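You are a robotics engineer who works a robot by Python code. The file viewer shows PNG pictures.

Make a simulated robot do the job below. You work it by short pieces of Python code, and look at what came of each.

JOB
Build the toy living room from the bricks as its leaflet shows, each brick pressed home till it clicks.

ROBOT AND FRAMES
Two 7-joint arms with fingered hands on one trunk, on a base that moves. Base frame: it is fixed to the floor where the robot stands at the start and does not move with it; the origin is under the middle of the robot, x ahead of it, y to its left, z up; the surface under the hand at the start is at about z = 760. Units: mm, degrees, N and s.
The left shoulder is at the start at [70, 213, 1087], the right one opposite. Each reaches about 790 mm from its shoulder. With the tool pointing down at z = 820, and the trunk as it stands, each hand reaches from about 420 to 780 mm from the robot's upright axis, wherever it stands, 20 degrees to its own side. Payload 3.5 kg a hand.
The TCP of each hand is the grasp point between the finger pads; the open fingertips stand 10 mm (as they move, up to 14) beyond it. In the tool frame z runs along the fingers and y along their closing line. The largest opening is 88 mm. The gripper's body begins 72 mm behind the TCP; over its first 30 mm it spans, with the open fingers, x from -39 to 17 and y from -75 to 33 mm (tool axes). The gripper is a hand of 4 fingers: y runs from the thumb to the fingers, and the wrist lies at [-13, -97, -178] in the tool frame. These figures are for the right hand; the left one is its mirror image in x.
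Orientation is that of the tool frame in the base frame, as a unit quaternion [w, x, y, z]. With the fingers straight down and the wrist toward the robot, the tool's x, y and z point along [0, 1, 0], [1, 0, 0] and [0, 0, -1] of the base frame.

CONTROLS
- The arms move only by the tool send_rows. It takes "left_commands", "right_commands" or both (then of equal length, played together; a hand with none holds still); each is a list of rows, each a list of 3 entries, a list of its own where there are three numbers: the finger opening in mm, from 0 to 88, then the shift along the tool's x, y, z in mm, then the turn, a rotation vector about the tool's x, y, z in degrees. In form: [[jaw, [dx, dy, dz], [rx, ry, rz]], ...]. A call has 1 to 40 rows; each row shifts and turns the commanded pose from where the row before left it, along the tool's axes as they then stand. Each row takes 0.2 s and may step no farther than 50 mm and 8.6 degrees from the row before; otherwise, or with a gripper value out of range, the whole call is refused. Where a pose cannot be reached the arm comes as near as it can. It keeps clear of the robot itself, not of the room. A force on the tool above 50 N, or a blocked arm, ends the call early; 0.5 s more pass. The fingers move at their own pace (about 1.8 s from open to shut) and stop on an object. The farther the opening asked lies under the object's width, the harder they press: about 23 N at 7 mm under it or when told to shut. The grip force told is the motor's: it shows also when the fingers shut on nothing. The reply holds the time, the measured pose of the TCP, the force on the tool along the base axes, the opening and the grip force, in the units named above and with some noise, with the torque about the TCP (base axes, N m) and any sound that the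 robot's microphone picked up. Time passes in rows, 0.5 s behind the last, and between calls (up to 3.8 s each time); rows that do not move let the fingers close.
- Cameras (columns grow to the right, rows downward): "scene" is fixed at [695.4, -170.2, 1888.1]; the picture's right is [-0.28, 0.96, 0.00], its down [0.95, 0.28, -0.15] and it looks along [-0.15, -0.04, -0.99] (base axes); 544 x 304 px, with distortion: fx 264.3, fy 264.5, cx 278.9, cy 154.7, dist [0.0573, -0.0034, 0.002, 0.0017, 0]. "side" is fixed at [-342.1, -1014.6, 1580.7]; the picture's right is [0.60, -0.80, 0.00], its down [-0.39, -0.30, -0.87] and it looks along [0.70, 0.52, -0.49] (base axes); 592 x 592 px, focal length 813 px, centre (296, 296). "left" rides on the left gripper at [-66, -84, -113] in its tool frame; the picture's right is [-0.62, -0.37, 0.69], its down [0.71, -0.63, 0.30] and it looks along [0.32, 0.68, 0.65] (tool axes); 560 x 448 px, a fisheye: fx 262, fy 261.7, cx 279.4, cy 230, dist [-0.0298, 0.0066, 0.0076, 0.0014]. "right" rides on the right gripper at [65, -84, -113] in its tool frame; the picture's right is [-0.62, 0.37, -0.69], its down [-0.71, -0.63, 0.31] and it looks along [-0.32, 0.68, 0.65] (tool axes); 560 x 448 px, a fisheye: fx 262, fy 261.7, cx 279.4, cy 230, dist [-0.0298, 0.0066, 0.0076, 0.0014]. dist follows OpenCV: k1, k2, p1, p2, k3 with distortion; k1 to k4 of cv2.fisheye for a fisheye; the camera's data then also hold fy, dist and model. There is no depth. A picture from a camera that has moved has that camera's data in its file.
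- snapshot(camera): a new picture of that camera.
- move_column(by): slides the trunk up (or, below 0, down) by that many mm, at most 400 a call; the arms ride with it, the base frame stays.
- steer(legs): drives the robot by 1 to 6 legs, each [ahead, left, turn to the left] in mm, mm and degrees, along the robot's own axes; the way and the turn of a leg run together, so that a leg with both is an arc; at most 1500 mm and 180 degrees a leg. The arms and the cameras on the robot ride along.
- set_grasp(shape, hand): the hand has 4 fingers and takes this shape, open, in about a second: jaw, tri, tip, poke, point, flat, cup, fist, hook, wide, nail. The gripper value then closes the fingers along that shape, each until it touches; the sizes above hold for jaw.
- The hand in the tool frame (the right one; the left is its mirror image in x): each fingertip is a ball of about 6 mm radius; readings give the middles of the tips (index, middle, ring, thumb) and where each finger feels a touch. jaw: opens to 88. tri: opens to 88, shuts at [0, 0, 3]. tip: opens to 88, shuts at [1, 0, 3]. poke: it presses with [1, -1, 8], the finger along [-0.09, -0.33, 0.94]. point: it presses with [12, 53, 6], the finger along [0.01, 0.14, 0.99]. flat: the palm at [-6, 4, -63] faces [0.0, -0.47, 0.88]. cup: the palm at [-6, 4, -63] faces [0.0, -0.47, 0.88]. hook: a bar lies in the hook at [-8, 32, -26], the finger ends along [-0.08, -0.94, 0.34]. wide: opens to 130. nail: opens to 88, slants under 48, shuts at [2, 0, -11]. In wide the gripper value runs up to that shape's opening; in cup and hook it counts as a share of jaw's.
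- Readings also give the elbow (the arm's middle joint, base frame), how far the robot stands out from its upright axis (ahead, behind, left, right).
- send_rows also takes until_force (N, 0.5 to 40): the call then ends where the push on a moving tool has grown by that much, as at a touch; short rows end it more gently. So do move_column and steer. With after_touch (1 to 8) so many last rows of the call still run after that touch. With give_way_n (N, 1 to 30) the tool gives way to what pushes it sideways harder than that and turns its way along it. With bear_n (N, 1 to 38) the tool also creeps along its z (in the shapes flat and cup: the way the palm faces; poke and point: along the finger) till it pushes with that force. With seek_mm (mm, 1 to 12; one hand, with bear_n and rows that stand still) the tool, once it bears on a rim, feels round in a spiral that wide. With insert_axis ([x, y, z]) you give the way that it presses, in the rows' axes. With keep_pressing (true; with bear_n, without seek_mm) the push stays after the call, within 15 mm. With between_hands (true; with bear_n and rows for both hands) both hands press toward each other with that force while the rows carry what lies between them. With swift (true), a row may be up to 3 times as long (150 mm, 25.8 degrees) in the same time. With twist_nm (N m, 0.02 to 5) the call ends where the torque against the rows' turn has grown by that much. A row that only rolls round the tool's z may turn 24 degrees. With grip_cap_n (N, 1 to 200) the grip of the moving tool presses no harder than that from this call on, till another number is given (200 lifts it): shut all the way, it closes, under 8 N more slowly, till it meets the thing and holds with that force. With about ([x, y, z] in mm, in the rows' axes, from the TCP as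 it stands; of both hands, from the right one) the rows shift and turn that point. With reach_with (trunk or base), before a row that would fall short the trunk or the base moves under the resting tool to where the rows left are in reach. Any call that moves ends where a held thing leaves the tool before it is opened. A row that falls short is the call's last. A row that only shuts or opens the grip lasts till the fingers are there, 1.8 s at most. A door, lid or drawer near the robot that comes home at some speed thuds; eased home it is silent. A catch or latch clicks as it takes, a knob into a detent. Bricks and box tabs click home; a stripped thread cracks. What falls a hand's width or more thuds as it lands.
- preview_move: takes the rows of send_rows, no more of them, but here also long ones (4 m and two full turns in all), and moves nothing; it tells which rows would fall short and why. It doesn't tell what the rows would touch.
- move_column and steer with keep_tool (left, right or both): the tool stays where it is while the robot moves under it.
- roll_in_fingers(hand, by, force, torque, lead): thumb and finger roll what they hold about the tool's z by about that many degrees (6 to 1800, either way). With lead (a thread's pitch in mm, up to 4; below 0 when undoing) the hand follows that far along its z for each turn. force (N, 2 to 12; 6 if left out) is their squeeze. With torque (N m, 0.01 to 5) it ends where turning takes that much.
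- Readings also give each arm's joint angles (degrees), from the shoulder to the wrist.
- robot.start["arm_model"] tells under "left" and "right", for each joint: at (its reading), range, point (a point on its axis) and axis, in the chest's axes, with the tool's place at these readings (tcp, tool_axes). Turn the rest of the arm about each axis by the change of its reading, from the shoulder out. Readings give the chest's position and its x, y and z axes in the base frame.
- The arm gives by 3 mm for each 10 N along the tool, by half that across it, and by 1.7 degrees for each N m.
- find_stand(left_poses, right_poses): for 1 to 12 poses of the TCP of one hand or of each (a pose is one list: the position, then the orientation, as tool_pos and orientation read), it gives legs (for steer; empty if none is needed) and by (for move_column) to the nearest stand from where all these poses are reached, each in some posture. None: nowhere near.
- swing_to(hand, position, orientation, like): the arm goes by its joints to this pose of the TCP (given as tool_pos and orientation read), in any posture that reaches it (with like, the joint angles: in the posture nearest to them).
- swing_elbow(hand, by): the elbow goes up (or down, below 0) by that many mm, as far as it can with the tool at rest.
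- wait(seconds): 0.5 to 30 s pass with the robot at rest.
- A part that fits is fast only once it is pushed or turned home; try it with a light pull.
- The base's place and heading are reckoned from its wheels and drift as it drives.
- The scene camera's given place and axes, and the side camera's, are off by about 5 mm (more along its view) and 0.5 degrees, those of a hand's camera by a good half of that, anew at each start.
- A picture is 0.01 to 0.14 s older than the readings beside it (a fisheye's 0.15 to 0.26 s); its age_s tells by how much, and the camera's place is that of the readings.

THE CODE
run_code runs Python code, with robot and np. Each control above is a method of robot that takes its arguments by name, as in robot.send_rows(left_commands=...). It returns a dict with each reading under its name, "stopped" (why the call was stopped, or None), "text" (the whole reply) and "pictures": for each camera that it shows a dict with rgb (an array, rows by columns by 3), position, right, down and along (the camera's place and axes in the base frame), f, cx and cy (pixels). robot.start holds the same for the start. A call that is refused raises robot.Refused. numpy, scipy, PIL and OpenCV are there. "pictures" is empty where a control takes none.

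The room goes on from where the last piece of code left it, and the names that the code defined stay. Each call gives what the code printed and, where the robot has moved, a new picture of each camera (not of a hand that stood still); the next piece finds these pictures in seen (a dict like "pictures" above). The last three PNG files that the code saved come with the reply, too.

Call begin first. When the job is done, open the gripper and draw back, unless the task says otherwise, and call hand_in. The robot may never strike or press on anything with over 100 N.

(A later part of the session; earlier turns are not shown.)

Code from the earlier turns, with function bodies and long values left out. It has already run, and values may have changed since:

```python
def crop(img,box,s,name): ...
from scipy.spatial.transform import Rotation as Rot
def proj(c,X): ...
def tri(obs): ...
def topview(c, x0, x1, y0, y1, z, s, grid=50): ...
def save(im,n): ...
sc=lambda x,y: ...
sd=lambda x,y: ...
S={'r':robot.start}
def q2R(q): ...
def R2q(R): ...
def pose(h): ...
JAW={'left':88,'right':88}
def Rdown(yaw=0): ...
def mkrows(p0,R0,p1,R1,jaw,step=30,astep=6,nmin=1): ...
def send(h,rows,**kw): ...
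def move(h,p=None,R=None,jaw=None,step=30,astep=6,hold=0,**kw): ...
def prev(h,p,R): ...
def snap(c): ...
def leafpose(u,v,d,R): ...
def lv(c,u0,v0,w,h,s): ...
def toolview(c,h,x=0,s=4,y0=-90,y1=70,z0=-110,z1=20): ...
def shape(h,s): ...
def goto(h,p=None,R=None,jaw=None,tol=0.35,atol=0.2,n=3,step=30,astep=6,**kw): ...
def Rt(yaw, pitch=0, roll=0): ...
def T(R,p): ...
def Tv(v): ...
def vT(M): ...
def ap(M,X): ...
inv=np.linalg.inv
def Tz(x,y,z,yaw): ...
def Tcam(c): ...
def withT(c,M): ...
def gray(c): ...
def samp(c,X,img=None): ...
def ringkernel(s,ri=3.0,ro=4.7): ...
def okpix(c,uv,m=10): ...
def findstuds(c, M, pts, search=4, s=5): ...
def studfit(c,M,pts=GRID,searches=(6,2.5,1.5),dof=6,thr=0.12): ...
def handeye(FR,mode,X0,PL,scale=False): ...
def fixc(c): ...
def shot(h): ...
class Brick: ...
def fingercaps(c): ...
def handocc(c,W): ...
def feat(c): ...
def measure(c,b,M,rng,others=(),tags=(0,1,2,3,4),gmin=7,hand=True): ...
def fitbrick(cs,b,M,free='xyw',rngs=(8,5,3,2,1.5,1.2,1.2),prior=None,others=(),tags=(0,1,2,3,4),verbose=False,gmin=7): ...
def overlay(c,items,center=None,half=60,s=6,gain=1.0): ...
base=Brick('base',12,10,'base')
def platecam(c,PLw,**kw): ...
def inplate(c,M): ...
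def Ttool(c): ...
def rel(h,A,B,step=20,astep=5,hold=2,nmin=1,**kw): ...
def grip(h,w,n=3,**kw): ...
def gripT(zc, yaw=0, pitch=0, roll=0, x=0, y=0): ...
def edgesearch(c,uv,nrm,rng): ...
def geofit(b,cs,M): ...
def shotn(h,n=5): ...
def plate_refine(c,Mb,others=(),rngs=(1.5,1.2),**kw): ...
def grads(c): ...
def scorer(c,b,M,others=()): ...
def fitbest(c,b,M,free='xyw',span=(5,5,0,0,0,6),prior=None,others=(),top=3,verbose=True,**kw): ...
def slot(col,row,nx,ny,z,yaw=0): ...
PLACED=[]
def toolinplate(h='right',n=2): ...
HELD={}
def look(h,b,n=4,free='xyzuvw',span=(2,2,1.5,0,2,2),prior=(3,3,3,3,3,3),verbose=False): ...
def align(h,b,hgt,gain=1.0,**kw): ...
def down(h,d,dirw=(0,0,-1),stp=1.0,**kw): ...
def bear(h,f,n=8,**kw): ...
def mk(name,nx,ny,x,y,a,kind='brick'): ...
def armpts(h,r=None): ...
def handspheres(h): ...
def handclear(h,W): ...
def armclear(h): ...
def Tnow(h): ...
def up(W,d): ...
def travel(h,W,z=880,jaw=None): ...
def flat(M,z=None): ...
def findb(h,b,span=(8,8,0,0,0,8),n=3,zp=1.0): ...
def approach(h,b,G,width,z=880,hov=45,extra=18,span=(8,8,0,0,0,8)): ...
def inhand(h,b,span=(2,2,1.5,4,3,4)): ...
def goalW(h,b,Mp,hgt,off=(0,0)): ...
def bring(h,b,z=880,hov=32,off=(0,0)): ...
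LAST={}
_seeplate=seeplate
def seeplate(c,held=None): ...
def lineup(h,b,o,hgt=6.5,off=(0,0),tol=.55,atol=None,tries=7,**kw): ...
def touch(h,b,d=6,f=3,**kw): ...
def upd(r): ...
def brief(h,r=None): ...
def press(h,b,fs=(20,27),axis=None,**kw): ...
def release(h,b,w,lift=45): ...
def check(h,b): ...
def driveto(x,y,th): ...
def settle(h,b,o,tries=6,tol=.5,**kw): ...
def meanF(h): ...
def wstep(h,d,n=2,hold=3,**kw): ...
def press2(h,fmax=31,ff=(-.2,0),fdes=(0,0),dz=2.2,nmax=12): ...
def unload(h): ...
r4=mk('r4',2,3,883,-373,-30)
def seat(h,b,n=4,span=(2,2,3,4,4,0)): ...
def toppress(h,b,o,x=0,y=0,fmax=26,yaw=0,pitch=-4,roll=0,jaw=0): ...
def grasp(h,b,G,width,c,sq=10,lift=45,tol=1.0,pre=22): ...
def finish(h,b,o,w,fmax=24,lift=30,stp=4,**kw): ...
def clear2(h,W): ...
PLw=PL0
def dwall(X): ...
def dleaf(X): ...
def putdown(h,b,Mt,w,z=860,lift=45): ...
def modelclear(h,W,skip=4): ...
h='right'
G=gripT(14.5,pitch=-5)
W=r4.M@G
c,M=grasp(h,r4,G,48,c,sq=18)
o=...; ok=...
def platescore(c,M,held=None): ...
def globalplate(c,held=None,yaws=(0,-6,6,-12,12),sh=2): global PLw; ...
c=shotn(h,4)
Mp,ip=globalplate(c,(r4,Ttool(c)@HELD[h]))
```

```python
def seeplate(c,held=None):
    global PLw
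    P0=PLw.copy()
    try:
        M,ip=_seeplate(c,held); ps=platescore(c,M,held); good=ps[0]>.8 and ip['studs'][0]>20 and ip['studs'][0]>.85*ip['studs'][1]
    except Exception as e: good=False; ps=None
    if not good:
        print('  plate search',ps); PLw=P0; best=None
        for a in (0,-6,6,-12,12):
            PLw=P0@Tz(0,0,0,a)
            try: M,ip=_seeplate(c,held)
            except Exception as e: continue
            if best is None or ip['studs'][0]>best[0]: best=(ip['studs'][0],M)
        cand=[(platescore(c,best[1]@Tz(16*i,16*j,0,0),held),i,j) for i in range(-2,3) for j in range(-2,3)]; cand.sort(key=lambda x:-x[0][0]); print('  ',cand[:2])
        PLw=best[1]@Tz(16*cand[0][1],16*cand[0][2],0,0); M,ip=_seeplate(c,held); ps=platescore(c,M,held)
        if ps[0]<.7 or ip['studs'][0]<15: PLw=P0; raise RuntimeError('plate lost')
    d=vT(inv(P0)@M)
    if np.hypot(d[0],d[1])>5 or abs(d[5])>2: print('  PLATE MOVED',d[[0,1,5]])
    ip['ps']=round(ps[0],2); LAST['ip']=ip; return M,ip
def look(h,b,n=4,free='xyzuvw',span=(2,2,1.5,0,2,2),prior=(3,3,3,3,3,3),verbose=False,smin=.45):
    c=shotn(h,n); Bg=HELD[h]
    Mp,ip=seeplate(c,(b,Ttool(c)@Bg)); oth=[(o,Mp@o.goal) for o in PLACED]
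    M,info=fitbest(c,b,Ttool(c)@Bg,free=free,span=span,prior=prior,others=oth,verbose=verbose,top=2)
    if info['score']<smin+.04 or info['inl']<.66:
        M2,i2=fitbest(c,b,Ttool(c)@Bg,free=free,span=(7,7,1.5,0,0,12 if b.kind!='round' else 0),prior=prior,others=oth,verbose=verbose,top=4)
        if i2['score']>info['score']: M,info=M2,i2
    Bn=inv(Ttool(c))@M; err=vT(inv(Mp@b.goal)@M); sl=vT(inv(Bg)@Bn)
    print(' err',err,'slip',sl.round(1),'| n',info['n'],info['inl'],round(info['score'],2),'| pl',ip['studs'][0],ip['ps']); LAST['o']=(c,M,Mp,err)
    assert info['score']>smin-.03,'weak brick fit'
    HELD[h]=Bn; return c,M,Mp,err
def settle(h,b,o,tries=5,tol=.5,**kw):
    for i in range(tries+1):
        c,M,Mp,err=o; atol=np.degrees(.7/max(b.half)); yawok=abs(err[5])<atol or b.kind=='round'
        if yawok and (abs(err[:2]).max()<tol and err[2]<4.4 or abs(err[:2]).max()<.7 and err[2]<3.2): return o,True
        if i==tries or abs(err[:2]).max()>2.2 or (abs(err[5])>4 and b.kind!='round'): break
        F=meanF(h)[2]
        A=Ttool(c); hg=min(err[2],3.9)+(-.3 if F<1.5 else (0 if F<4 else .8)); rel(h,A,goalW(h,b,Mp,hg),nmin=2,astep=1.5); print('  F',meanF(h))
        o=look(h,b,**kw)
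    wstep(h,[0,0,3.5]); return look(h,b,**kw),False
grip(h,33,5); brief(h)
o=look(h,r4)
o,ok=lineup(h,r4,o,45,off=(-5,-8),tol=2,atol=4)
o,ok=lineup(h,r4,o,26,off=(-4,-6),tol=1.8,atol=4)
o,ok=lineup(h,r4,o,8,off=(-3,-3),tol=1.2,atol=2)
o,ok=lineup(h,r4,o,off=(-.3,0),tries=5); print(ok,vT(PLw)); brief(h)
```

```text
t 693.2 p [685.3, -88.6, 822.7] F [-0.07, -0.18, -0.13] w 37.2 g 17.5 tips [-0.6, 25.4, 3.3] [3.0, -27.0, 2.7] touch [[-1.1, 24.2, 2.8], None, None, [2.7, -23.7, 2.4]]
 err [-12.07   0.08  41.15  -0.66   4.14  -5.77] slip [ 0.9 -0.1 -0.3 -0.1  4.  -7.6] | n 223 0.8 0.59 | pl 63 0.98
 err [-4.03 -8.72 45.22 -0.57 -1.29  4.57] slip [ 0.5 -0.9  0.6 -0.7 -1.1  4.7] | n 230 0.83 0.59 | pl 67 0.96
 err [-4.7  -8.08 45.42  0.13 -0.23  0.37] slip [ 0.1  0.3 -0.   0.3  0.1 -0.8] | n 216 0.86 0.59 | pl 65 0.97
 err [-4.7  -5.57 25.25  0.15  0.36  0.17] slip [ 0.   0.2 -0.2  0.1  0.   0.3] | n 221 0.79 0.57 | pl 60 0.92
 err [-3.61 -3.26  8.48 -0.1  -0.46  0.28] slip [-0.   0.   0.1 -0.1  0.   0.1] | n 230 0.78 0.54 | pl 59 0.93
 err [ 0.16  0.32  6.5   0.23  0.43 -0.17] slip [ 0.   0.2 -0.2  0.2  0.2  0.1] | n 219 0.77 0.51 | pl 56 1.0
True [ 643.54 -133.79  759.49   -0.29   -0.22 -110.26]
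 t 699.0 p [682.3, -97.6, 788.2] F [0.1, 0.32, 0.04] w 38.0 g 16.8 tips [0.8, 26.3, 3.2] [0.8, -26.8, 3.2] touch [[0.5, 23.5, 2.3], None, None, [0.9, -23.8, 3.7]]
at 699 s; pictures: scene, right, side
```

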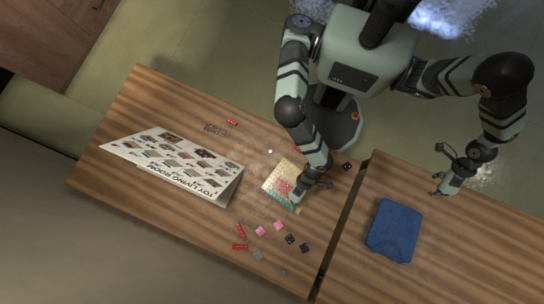

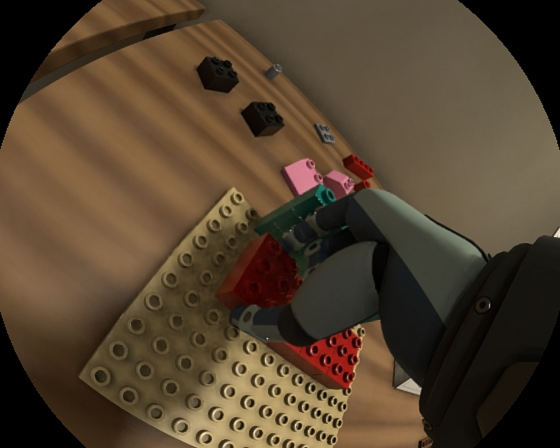

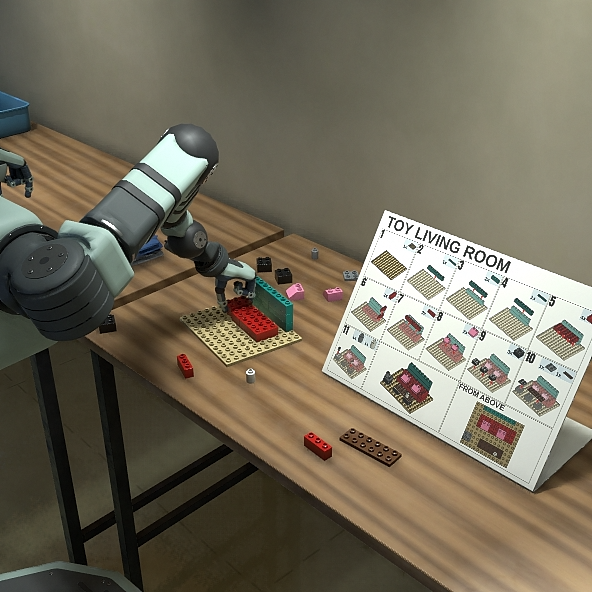

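```python
ok,o=finish(h,r4,o,47,fmax=14)
print(o[3])
assert abs(o[3][:2]).max()<1
down(h,-60,stp=15); shape(h,'poke'); grip(h,88,2); print(S['r']['right_fingertips'],S['r']['right_grip_width'])
c=shotn(h,1); save(np.hstack([toolview(snap('side'),h,s=3),toolview(c,h,s=3)]),'a.png')
```

```text
[stopped: stopped in row 6 (right hand): the force on the tool changed by as much as was asked; the comma ]
 F [0.3, 0.5, 0.0]
 err [0.16 0.36 3.   0.22 0.87 0.04] slip [-0.2 -0.1  0.1  0.   0.5  0. ] | n 215 0.81 0.52 | pl 56 0.98
 press [[0.5, -0.2, 3.6], [0.2, -0.4, 6.5], [-0.3, -0.1, 10.2], [-1.7, 0.1, 12.5], [-0.9, -0.2, 13.7], [-0.7, -0.2, 13.3], [-0.6, 0.1, 13.9], [-0.3, -0.2, 14.1]] travel 11.0
 t 709.5 p [681.9, -99.9, 781.6] F [-0.31, -0.21, 14.13] w 38.8 g 19.5 tips [0.8, 26.3, 3.2] [1.0, -26.5, 1.4] touch [[-0.7, 23.6, 2.6], None, None, [1.2, -24.1, 3.0]]
 err [0.13 0.3  0.99 0.99 1.19 0.06] slip [-0.4  0.3  1.8  0.2  0.1  0. ] | n 209 0.79 0.57 | pl 54 1.0
  unloaded 4 [0.36 0.   2.09]
 SEAT r4 [-0.05  0.11  1.04  0.94  1.46  0.05] 269 0.58 plate [ 643.51 -135.54  759.58 -110.62] (61, 61) (120, 0.97)
NO CLICK
[-0.05  0.11  1.04  0.94  1.46  0.05]
[[2.4, 1.0, 3.3], [-7.6, -4.3, -40.1], [-21.1, -6.6, -45.8], [4.7, -1.9, -34.2]] 0.2
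at 721 s; pictures: scene, right, side, a.png
```

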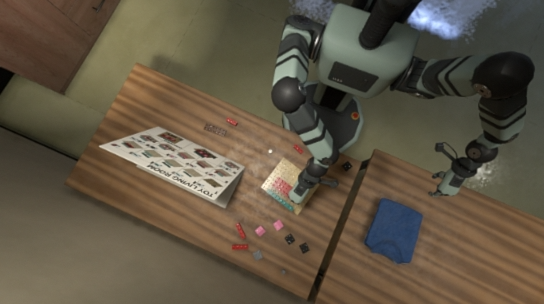

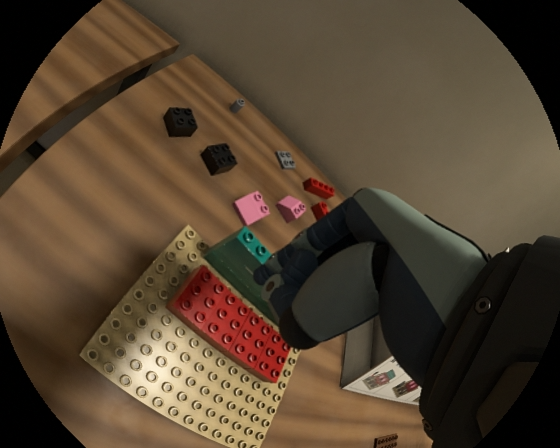

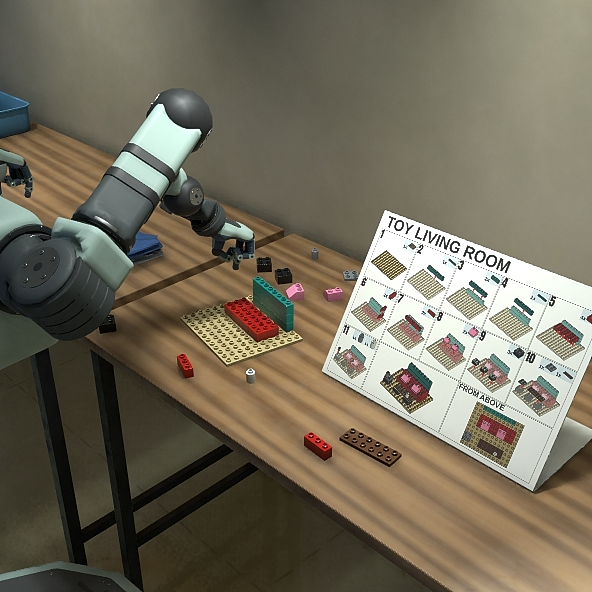

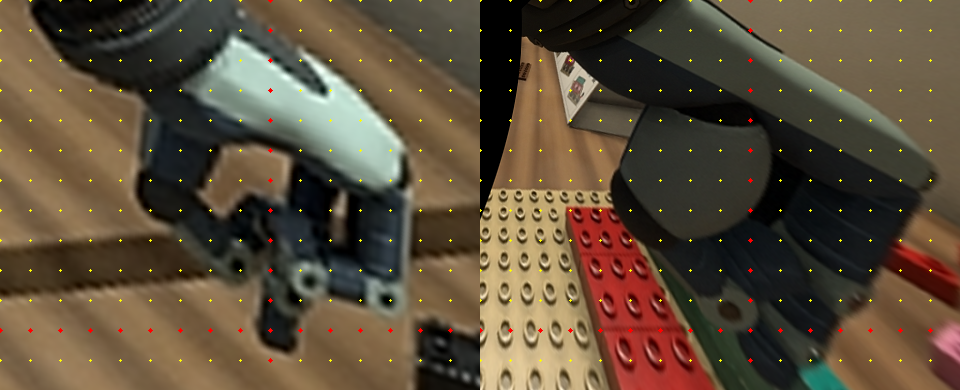

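```python
def poke(h,b,x=0,y=0,fmax=32,yaw=0,pitch=-14,roll=0,onstud=False,z=None):
    t=np.array(S['r'][h+'_fingertips'])[0]
    R=Rdown(90+yaw)@Rot.from_euler('xy',[pitch,roll],degrees=True).as_matrix(); Gp=T(R,np.array([x,y,(b.H if z is None else z)+3.85+6+7])-R@t)
    A=Tnow(h); W=PLw@b.goal@Gp; print(' model clear',modelclear(h,up(W,-10)))
    Wh=up(W,25); Wh[2,3]=max(Wh[2,3],min(A[2,3],W[2,3]+60)); goto(h,Wh[:3,3],Wh[:3,:3],n=1,tol=2,atol=1)
    for i in range(4):
        c=shotn(h,2); Mp,ip=seeplate(c,(b,PLw@b.goal)); A=Ttool(c); Wt=Mp@b.goal@Gp
        if np.linalg.norm(vT(inv(A)@Wt)[:3])<1.2: break
        r=rel(h,A,Wt,step=6,astep=3,until_force=3) if i==0 else rel(h,A,Wt); 
        if r['stopped']: break
    r=down(h,15,until_force=3); hd=r.get('heard'); r=grip(h,JAW[h],3)
    ok=bool(hd or r.get('heard')) or press2(h,fmax=fmax,dz=2.5); brief(h)
    c=shotn(h,2); Mp,ip=seeplate(c,(b,Mp@b.goal)); print(' tip in brick',ap(inv(Mp@b.goal)@Ttool(c),c['tips'][0]))
    unload(h); down(h,-35,stp=7); grip(h,JAW[h],1)
    if ok and b not in PLACED: PLACED.append(b)
    print('CLICK' if ok else 'NO CLICK'); return ok,seat(h,b)
ok,o=poke(h,r4,-.5,1.5)
```

```text
model clear 7
  [stopped: stopped in row 11 (right hand): the force on the tool changed by as much as was asked; the comm ]
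  HEARD click 736.3
 press [[0.1, 0.2, 3.6], [1.5, -1.1, 7.1], [2.4, -0.8, 12.3], [1.4, 1.3, 14.6], [0.9, 1.0, 18.6]] travel 12.5
 t 736.3 p [683.9, -102.4, 793.8] F [0.93, 1.02, 18.58] w 0.2 g 0.1 tips [2.2, 0.1, 2.4] [5.0, -2.7, -34.3] touch [[3.4, 2.9, 6.6], None, None, None]
 tip in brick [ 0.08  2.03 24.97]
  unloaded 3 [ 0.46 -0.06  2.12]
CLICK
 SEAT r4 [-0.03 -0.48  0.64 -0.12 -0.45 -0.18] 323 0.57 plate [ 643.75 -136.63  759.41 -110.81] (55, 55) (68, 0.88)
at 742 s; pictures: scene, right, side
```

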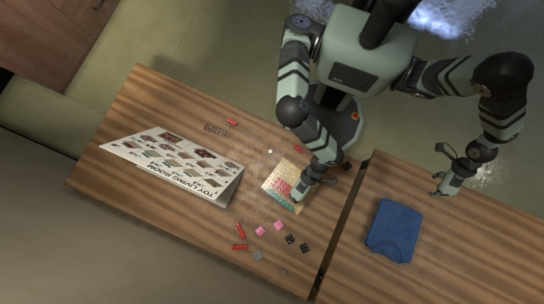

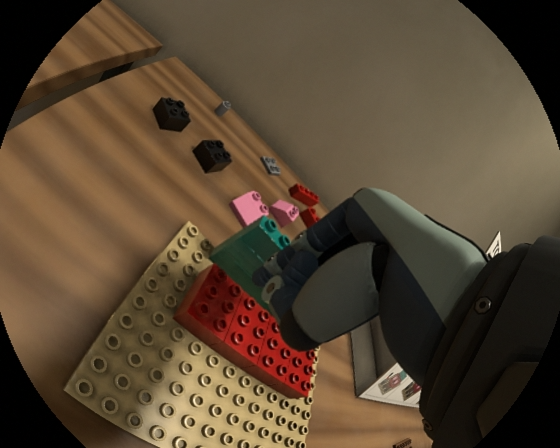

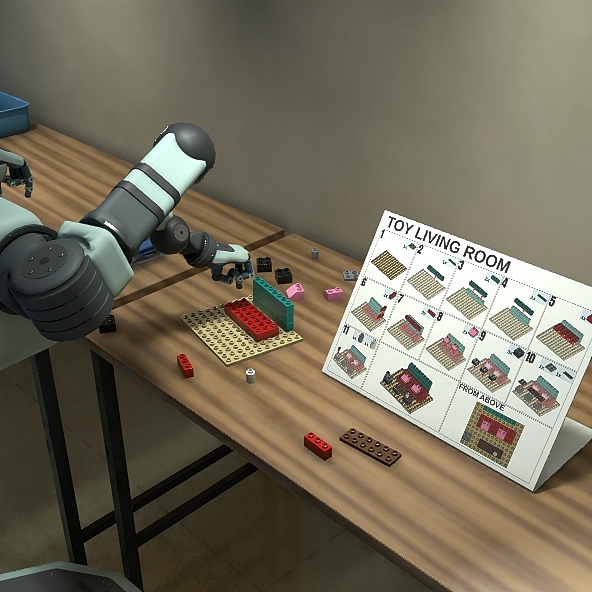

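```python
down(h,-60,stp=15); shape(h,'tip'); grip(h,62,3)
a1=mk('a1',1,3,480,-150,-30); a2=mk('a2',1,3,447,-460,-16)
a1.goal=slot(10,2,1,3,0); a2.goal=slot(10,2,1,3,19.2)
driveto(70,-45,-5)
G=gripT(14,pitch=-4); W=a1.M@G; prev(h,up(W,90)[:3,3],W[:3,:3])
c=approach(h,a1,G,48,z=870,extra=14,span=(9,9,0,0,0,10)); print(S['r']['right_joint angles'])
save(overlay(c,[(a1,a1.M)],half=60,s=4,gain=1.5),'a.png')
```

```text
base [70.1, -38.0, -5.1] R [623.9, -103.5, 888.2] L [452.7, 323.6, 960.7] clear [387. 376. 290. 219.] [694. 709. 642. 571.]
every row is in reach
right fingertips at the last pose, as now bent (base frame): [[499.0, -117.0, 866.0], [484.0, -158.0, 906.0], [494.0, -167.0, 913.0], [461.0, -181.0, 862.0]]
 clear [378. 260. 221. 217.]
 find a1 [ 482.92 -146.37  759.47  -29.13] moved [0.71 4.6  0.87] n 199 0.85 score 0.62
[117.4, 38.6, 39.2, 123.8, 11.1, 6.1, -81.6]
at 752 s; pictures: scene, right, left, side, a.png
```

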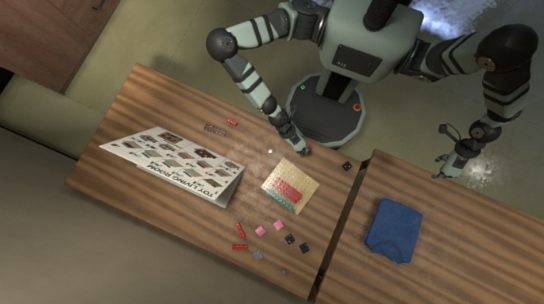

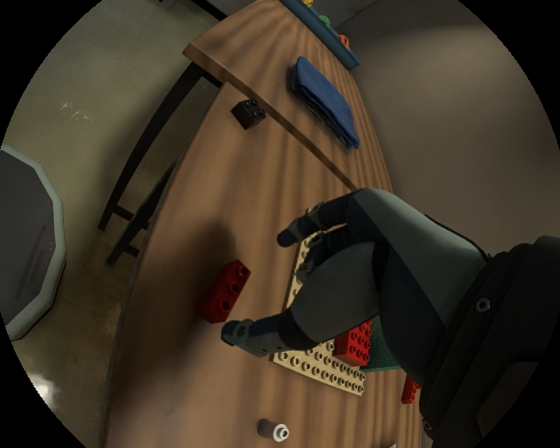

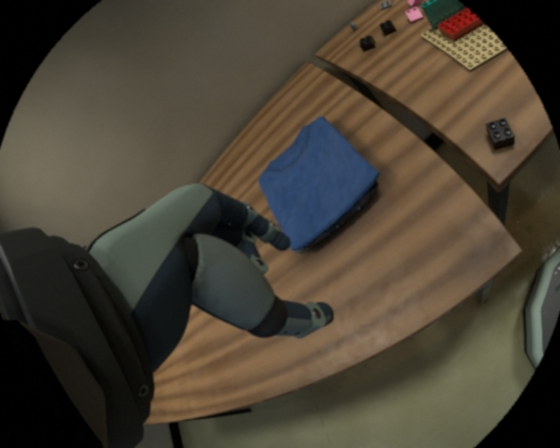

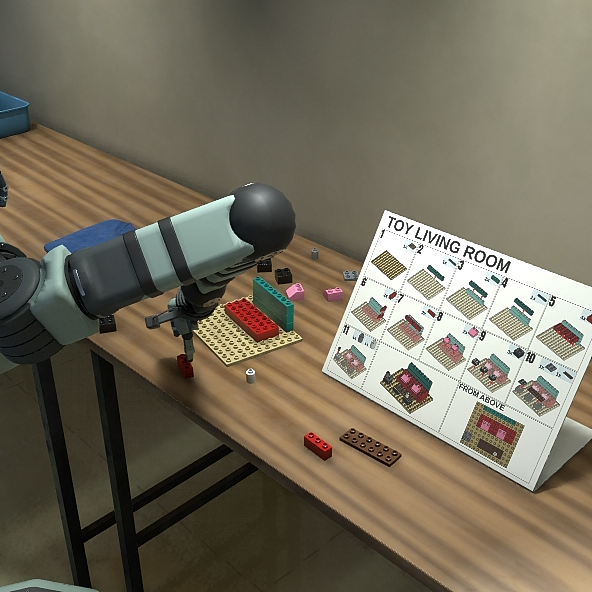

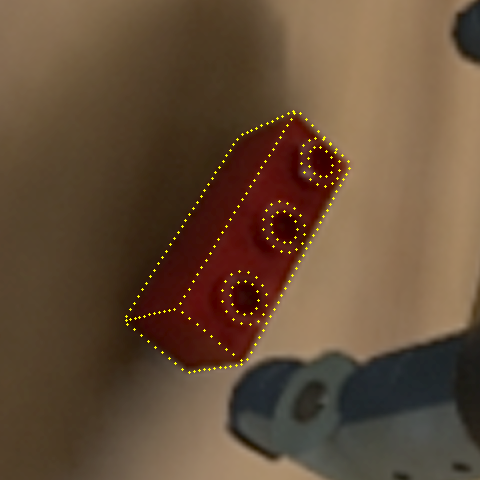

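```python
G=gripT(14.7,pitch=-2.5)
c,M=grasp(h,a1,G,48,c,sq=13,tol=.8)
o=bring(h,a1,z=865,hov=45,off=(6,-4))
o,ok=lineup(h,a1,o,27,off=(5,-3),tol=1.8,atol=4)
o,ok=lineup(h,a1,o,9,off=(3,-1),tol=1.2,atol=2)
o,ok=lineup(h,a1,o,off=(.3,0),tries=5); print(ok,vT(PLw)); brief(h)
save(overlay(o[0],[(a1,o[1])],half=60,s=5,gain=1.7),'a.png')
```

```text
find a1 [ 483.15 -145.96  759.74  -29.08] moved [0.01 0.48 0.05] n 175 0.85 score 0.56
 find a1 [ 484.03 -145.48  759.47  -29.24] moved [ 0.54  0.85 -0.17] n 183 0.73 score 0.55
 tool off [-0.57  0.27 -0.1 ] F [0.7, 0.1, 0.3] clear [349. 234. 201. 199.]
 t 757.2 p [484.9, -145.1, 777.1] F [0.04, 0.19, 0.06] w 40.1 g 17.5 tips [-0.5, 27.2, 2.7] [0.2, -27.9, 3.2] touch [[0.2, 24.2, 3.4], None, None, [0.4, -22.9, 3.0]]
a1 n 175 inl 0.87 rms 0.25 score 0.639 sd [0.22 0.34 0.41 0.39 0.31 0.22]
 slip [ 0.53  1.36 -0.51  0.44 -0.01 -0.73] w 39.0
 tips in brick [  0.68  26.51  16.45   0.42 -27.42  13.24]
 err [ 5.2  -3.33 45.26  0.06  1.29  0.55] slip [-0.2  0.1 -0.4  0.   0.6  0.6] | n 166 0.82 0.65 | pl 62 0.99
 err [ 5.32 -3.43 25.78  0.02 -0.29  0.15] slip [-0.   0.   0.   0.3  0.   0.1] | n 167 0.81 0.63 | pl 57 0.99
 err [ 1.93 -1.44 10.58  0.08  0.75 -0.06] slip [-0.7 -0.6  0.7 -0.3  0.8 -0.2] | n 141 0.82 0.59 | pl 56 0.99
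 err [-1.04 -1.03  6.18 -0.22  1.83 -0.02] slip [-0.5 -0.   0.2  0.2  1.5  0. ] | n 125 0.71 0.49 | pl 56 0.99
 err [-0.37 -0.35  5.76 -0.13  0.51 -0.03] slip [-0.3 -0.4  0.4 -0.3  0.2 -0.1] | n 111 0.73 0.54 | pl 55 1.0
 err [ 0.27 -0.02  6.68 -0.31 -0.47 -0.21] slip [ 0.1 -0.3  0.2 -0.2 -1.  -0.2] | n 131 0.73 0.57 | pl 55 0.99
True [ 643.94 -136.07  760.13   -0.34   -0.4  -110.68]
 t 769.5 p [641.3, -213.1, 790.6] F [-0.16, -0.03, -0.12] w 39.4 g 14.8 tips [0.1, 26.9, 3.0] [1.1, -28.0, 3.1] touch [[0.0, 23.9, 2.9], None, None, [1.3, -24.0, 2.7]]
at 770 s; pictures: scene, right, side, a.png
```

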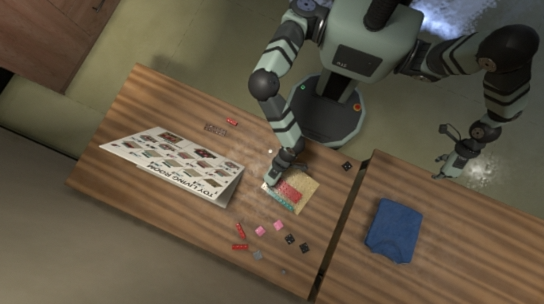

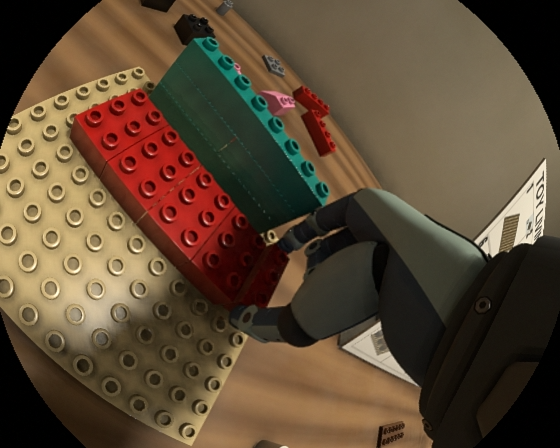

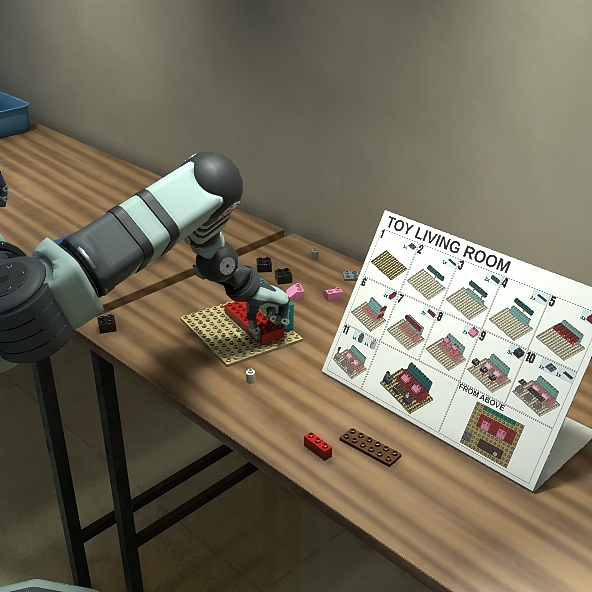

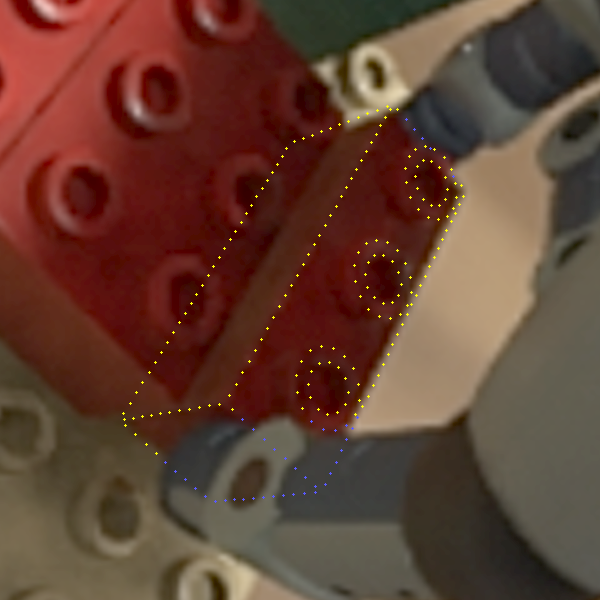

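```python
ok,o=finish(h,a1,o,52,fmax=17)
save(overlay(o[0],[(a1,o[1])],half=60,s=4,gain=1.7),'a.png')
```

```text
[stopped: stopped in row 5 (right hand): the force on the tool changed by as much as was asked; the comma ]
 F [0.2, 0.4, 0.7]
 err [ 1.43  0.94  4.08 -0.06  0.59  0.37] slip [ 0.7  0.9 -0.8  0.3  1.1  0.6] | n 139 0.75 0.59 | pl 55 0.99
  F [-0.21 -0.04  1.14]
 err [-0.74 -0.47  5.17 -0.07  1.43 -0.02] slip [-1.  -0.7  1.  -0.1  1.9  0.1] | n 121 0.67 0.54 | pl 54 0.99
  F [-0.24  0.27  2.59]
 err [-0.86 -0.07  3.25 -0.39  2.56  0.3 ] slip [-0.5  0.5 -0.9 -0.5  2.3  0.2] | n 113 0.73 0.52 | pl 54 1.0
  F [-0.88  0.01  3.72]
 err [-0.19  0.2   2.89  0.6  -0.68  0.28] slip [-0.   0.1  0.1  0.6 -0.6  0.1] | n 124 0.72 0.58 | pl 53 0.99
  HEARD click 780.0
 press [[-1.1, 0.8, 6.4], [1.0, 0.8, 7.7], [-0.0, 1.2, 8.6], [0.8, 0.4, 13.0], [0.3, 0.5, 15.0]] travel 10.6
 t 780.0 p [640.5, -210.6, 781.8] F [0.28, 0.51, 14.96] w 40.0 g 16.0 tips [0.2, 27.2, 2.7] [-1.0, -27.0, 1.8] touch [[-0.3, 24.8, 3.2], None, None, [-0.1, -24.7, 4.4]]
 err [-1.75 -0.41  0.62 -0.09  3.17 -0.31] slip [-0.5  0.1  2.4 -0.8  3.7 -0.3] | n 102 0.76 0.58 | pl 53 0.95
  unloaded 2 [1.01 0.11 1.75]
 SEAT a1 [-0.47 -0.12  0.26 -0.15  0.67 -0.48] 129 0.64 plate [ 644.96 -137.56  758.86 -110.32] (59, 59) (261, 0.99)
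CLICK
at 787 s; pictures: scene, right, side, a.png
```

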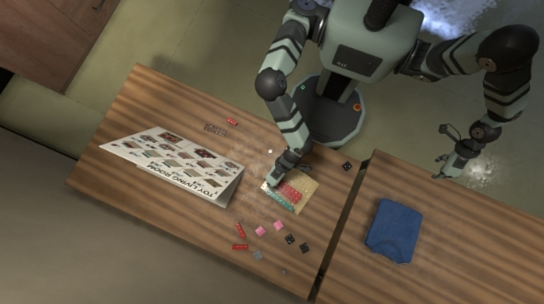

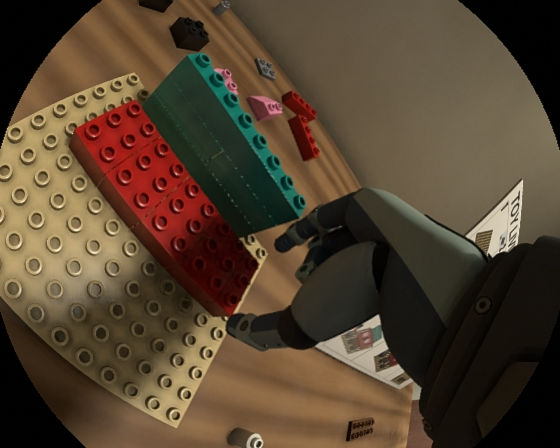

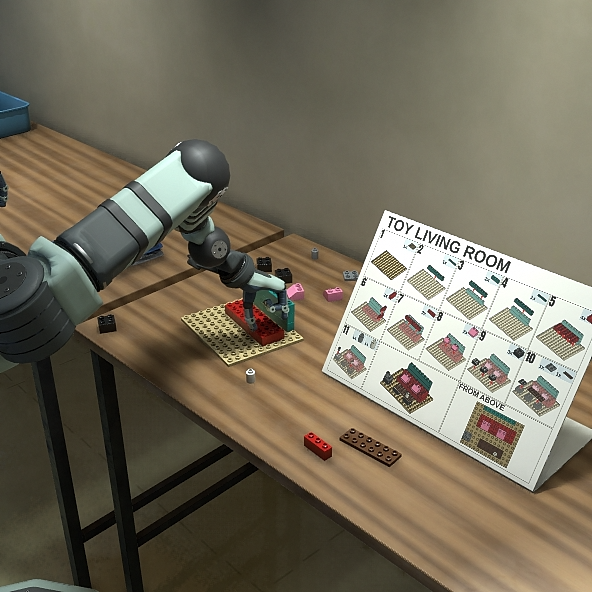

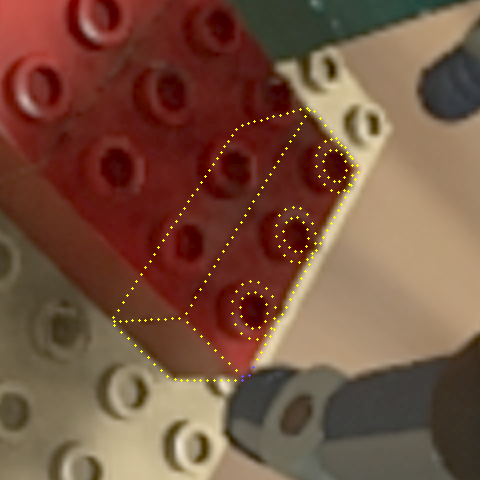

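```python
down(h,-50,stp=15); move(h,[540,-290,870],Rt(20))
G=gripT(13,pitch=-2.5); W=a2.M@G; prev(h,up(W,45)[:3,3],W[:3,:3])
c=approach(h,a2,G,48,z=860,extra=14,span=(9,9,0,0,0,10)); print(S['r']['right_joint angles'])
c,M=grasp(h,a2,G,48,c,sq=13,tol=.8)
move(h,[540,-290,865],Rt(20))
o=bring(h,a2,z=865,hov=30,off=(2,-3))
o,ok=lineup(h,a2,o,12,off=(1,-1),tol=1.2,atol=2)
o,ok=lineup(h,a2,o,off=(0,0),tries=5); print(ok,vT(PLw)); brief(h)
save(overlay(o[0],[(a2,o[1])],half=60,s=4,gain=1.7),'a.png')
```

```text
every row is in reach
right fingertips at the last pose, as now bent (base frame): [[455.0, -430.0, 819.0], [452.0, -467.0, 860.0], [464.0, -474.0, 867.0], [437.0, -491.0, 817.0]]
 clear [473. 257. 177. 139.]
 find a2 [ 448.93 -458.59  759.43  -12.3 ] moved [1.47 1.88 3.7 ] n 187 0.68 score 0.55
[139.3, 66.6, 10.2, 92.9, 28.2, -48.4, -134.8]
 find a2 [ 449.96 -458.22  759.15  -11.92] moved [0.93 0.59 0.38] n 178 0.71 score 0.53
 find a2 [ 449.92 -458.15  759.12  -11.81] moved [-0.06  0.06  0.1 ] n 178 0.65 score 0.52
 tool off [ 1.19 -0.28  0.13] F [-0.3, -0.2, 0.3] clear [440. 226. 149. 119.]
 find a2 [ 451.5  -457.78  759.21  -12.03] moved [ 1.47  0.69 -0.21] n 170 0.72 score 0.49
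 tool off [-0.06 -0.3   0.23] F [-0.4, 0.6, -0.3] clear [439. 225. 148. 116.]
 t 799.7 p [451.5, -457.6, 774.6] F [0.02, -0.06, 0.0] w 38.8 g 10.3 tips [0.1, 27.4, 2.6] [0.9, -27.3, 3.0] touch [[-0.9, 24.0, 3.3], None, None, [0.9, -24.0, 3.7]]
a2 n 166 inl 0.79 rms 0.3 score 0.649 sd [0.27 0.4  0.46 0.48 0.33 0.27]
 slip [-0.11  1.06 -0.37  0.7  -0.24  1.31] w 39.8
 tips in brick [ -0.72  25.55  12.9   -0.77 -27.75  11.69]
 err [ 4.32 -1.   29.15  0.16  0.39 -1.74] slip [ 0.5 -0.1  0.2  0.2  0.3 -1.3] | n 164 0.84 0.65 | pl 57 0.99
 err [ 0.88 -1.41 10.92  0.43  0.08  0.24] slip [ 0.4  0.6 -0.5  0.4 -0.2  0.4] | n 167 0.84 0.62 | pl 57 0.99
 err [ 0.13  0.36  5.96 -0.07 -0.02  0.22] slip [ 0.   0.1 -0.1  0.   0.3 -0. ] | n 165 0.85 0.62 | pl 59 0.98
True [ 645.57 -137.78  760.04   -0.08   -0.42 -110.2 ]
 t 810.1 p [642.6, -212.5, 808.2] F [0.36, 0.13, -0.29] w 39.6 g 14.5 tips [-0.2, 26.8, 3.2] [0.4, -27.2, 3.2] touch [[-0.4, 23.8, 2.8], None, None, [0.3, -24.0, 2.6]]
at 810 s; pictures: scene, right, side, a.png
```

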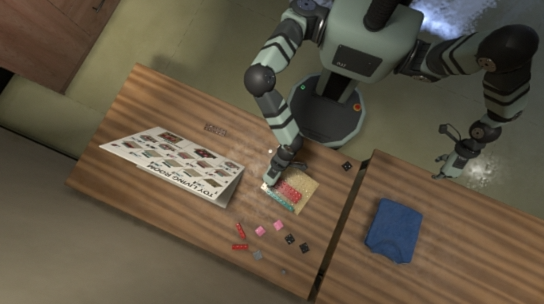

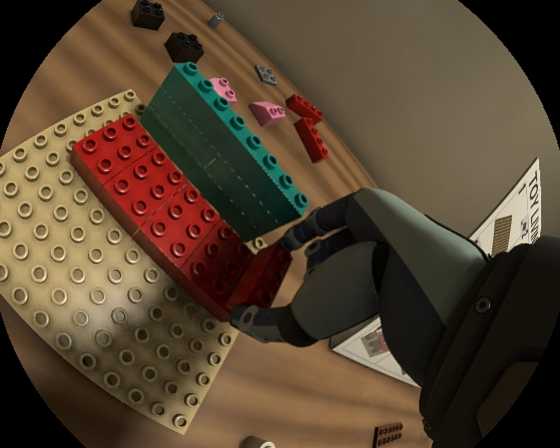

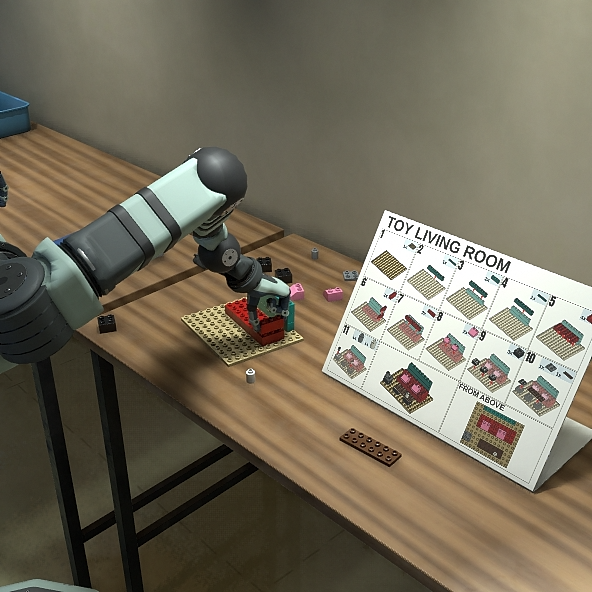

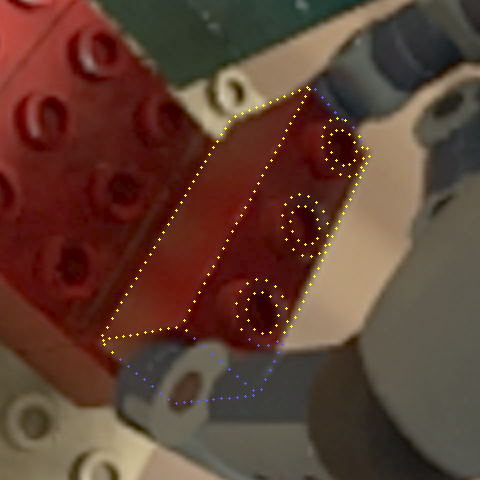

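```python
ok,o=finish(h,a2,o,52,fmax=18)
```

```text
[stopped: stopped in row 6 (right hand): the force on the tool changed by as much as was asked; the comma ]
 F [-0.4, -0.6, 1.8]
 err [ 0.01 -0.33  2.78  0.49 -0.22  0.07] slip [ 0.2 -0.1  0.1  0.4 -0.2 -0.1] | n 163 0.85 0.57 | pl 58 0.99
 press [[1.3, -0.7, 3.3], [0.5, -0.0, 6.6], [0.1, 0.5, 10.5], [-0.5, -0.2, 12.5], [-0.8, 0.8, 15.9], [-0.9, -0.8, 17.6], [-0.6, -0.5, 19.3]] travel 12.7
 t 819.8 p [642.1, -211.5, 800.6] F [-0.58, -0.54, 19.28] w 39.7 g 16.0 tips [-0.3, 26.9, 2.6] [-0.4, -26.1, 2.4] touch [[0.2, 24.8, 3.9], None, None, [0.2, -22.8, 1.7]]
 err [0.33 0.12 2.24 0.91 0.61 0.16] slip [ 0.4  0.9  2.3 -0.1  0.6  0.3] | n 157 0.76 0.56 | pl 57 0.99
  unloaded 3 [ 0.5  -0.35  1.95]
 SEAT a2 [-0.04 -1.4   3.04  0.55 -0.32  0.39] 195 0.62 plate [ 645.67 -137.64  759.09 -110.3 ] (59, 59) (244, 1.0)
NO CLICK
at 828 s; pictures: scene, right, side
```

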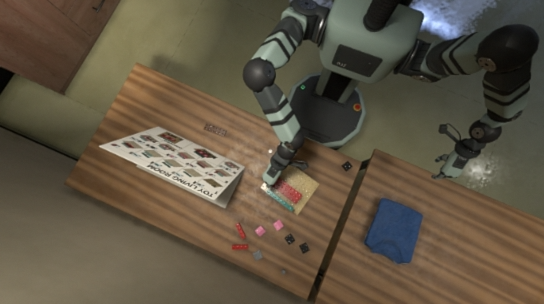

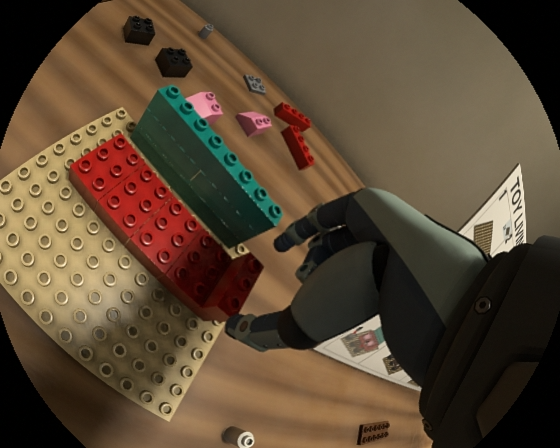

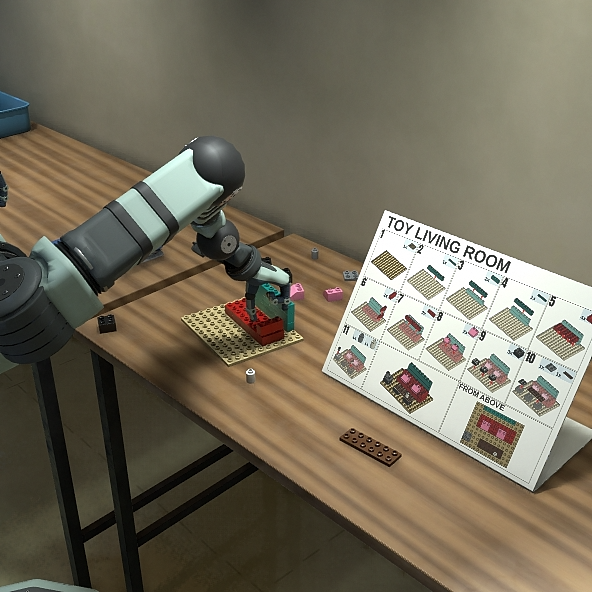

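```python
down(h,-45,stp=15); shape(h,'poke'); ok,o=poke(h,a2,0,0,fmax=32)
```

```text
model clear 28
  [stopped: stopped in row 5 (right hand): the force on the tool changed by as much as was asked; the comma ]
  force fell
 press [[0.7, -0.5, 5.1], [0.7, -0.1, 9.7], [1.4, -0.5, 13.6], [5.5, -1.3, 18.1], [3.6, -1.1, 22.0], [0.8, 2.1, 15.5]] travel 15.0
 t 844.2 p [639.4, -210.8, 814.8] F [0.78, 2.11, 15.46] w 0.1 g 0.1 tips [3.9, -7.4, -2.3] [5.0, -2.9, -35.1] touch [[3.8, -8.0, 2.2], None, None, None]
 tip in brick [ -3.76 -10.75  30.29]
  unloaded 3 [-0.78  0.49  2.32]
NO CLICK
 SEAT a2 [ 0.34  0.72  2.07 -0.64  5.23 -0.01] 200 0.64 plate [ 646.08 -138.33  759.77 -110.3 ] (56, 56) (151, 0.98)
at 850 s; pictures: scene, right, side
```

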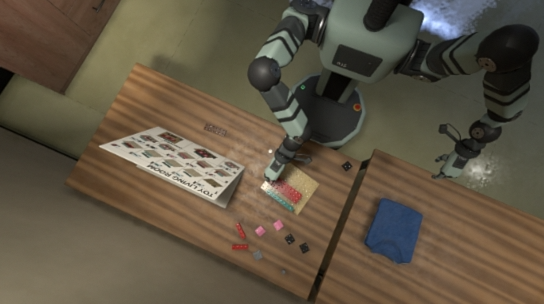

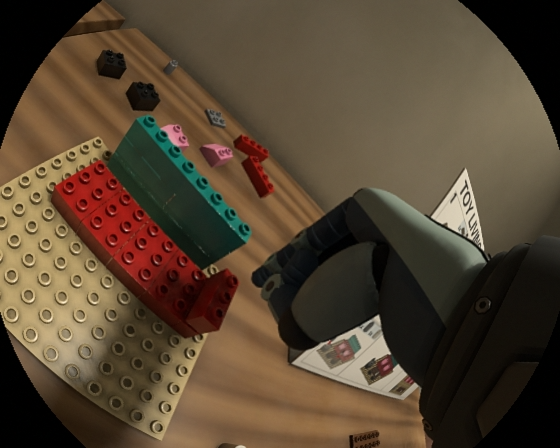

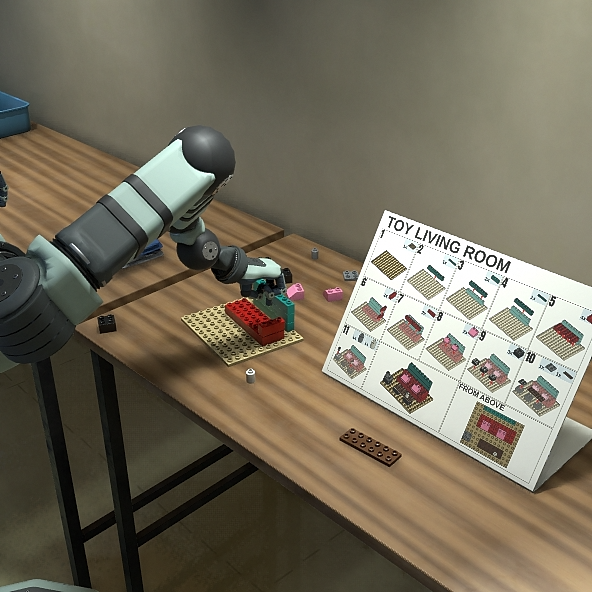

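```python
c=shotn(h,8); Mp,ip=seeplate(c,(a2,PLw@a2.goal)); M,info=fitbest(c,a2,o[1],free='xyzuvw',span=(1,1,1.5,0,0,0),prior=(3,3,3,5,5,3),others=[(b,Mp@b.goal) for b in PLACED]); print(vT(inv(Mp@a2.goal)@M))
im=overlay(c,[(a2,M)],half=45,s=7,gain=2); im0=overlay(c,[],center=ap(M,[0,0,9.6]),half=45,s=7,gain=2); save(np.hstack([im,im0]),'a.png')
crop(snap('side')['rgb'],(245,295,305,355),11,'b.png')
```

```text
a2 n 199 inl 0.86 rms 0.25 score 0.644 sd [0.26 0.38 0.43 0.34 0.42 0.24]
[ 0.37  0.76  2.01 -0.63  5.23 -0.01]
at 850 s; pictures: a.png, b.png
```

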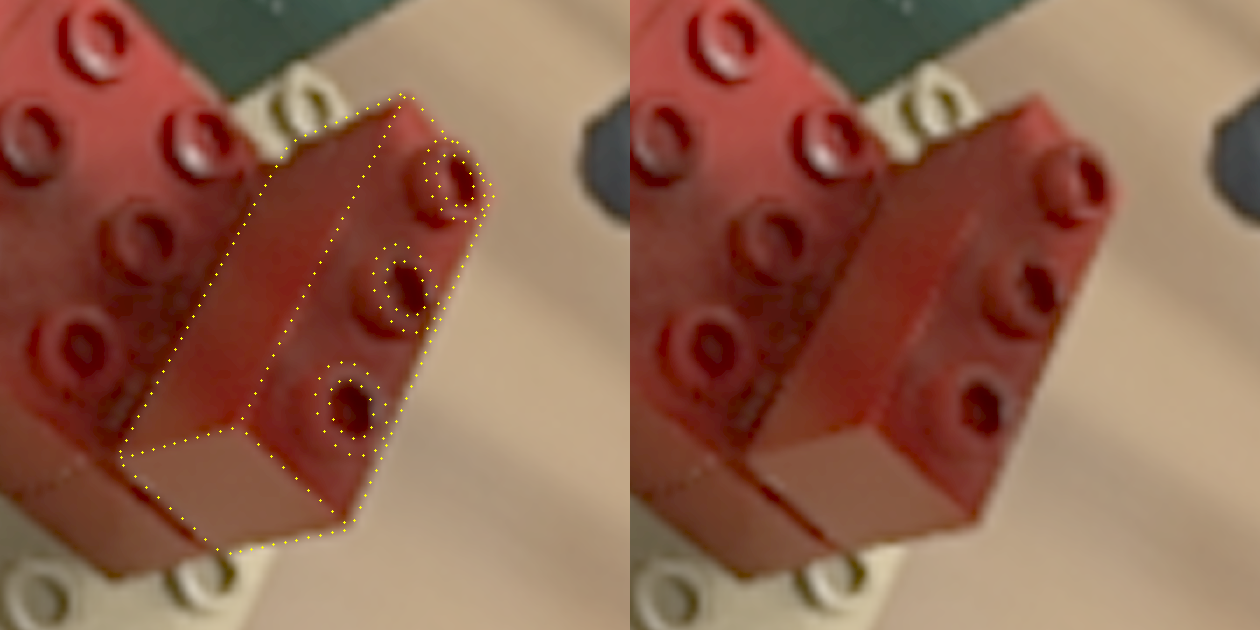

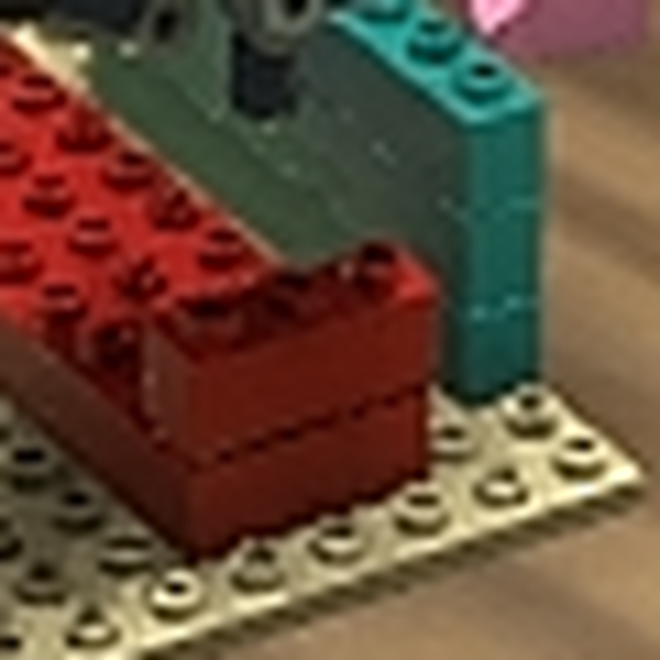

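```python
Mrel=inv(Mp)@M
down(h,-30,stp=10); shape(h,'tip'); grip(h,58,4)
G=gripT(13,pitch=-2.5); Gp=a2.goal@Tz(1.3,0,2,0)@G
W=up(PLw@Gp,30); goto(h,W[:3,3],W[:3,:3],n=1,tol=2,atol=1)
for hh in (14,0,0):
    c=shotn(h,2); Mp,ip=seeplate(c,(a2,PLw@Mrel)); d=vT(inv(Ttool(c))@up(Mp@Gp,hh)); print(d)
    if np.linalg.norm(d[:3])>.7: rel(h,Ttool(c),up(Mp@Gp,hh),step=5)
c=shotn(h,2); Mp,ip=seeplate(c,(a2,PLw@Mrel)); HELD[h]=inv(Ttool(c))@Mp@Mrel
grip(h,51,3); grip(h,34,5); brief(h); o=look(h,a2,span=(2,2,1.5,0,4,2))
```

```text
[ 0.97 -0.75 16.21 -0.05 -0.23 -0.12]
[-0.11 -1.16 16.06  0.31  0.18 -0.14]
[-0.88 -0.67 -0.21 -0.11 -0.15 -0.05]
 t 861.3 p [642.9, -213.3, 804.7] F [-0.01, 0.14, -0.02] w 39.8 g 18.5 tips [0.8, 27.9, 2.8] [0.3, -27.6, 3.7] touch [[1.3, 24.1, 2.5], None, None, [-1.0, -24.0, 3.1]]
 err [ 0.04  0.56  2.89 -0.12  6.35 -0.16] slip [-0.5 -0.2  0.8  0.5  1.1 -0. ] | n 164 0.86 0.63 | pl 56 0.99
at 861 s; pictures: scene, right, side
```

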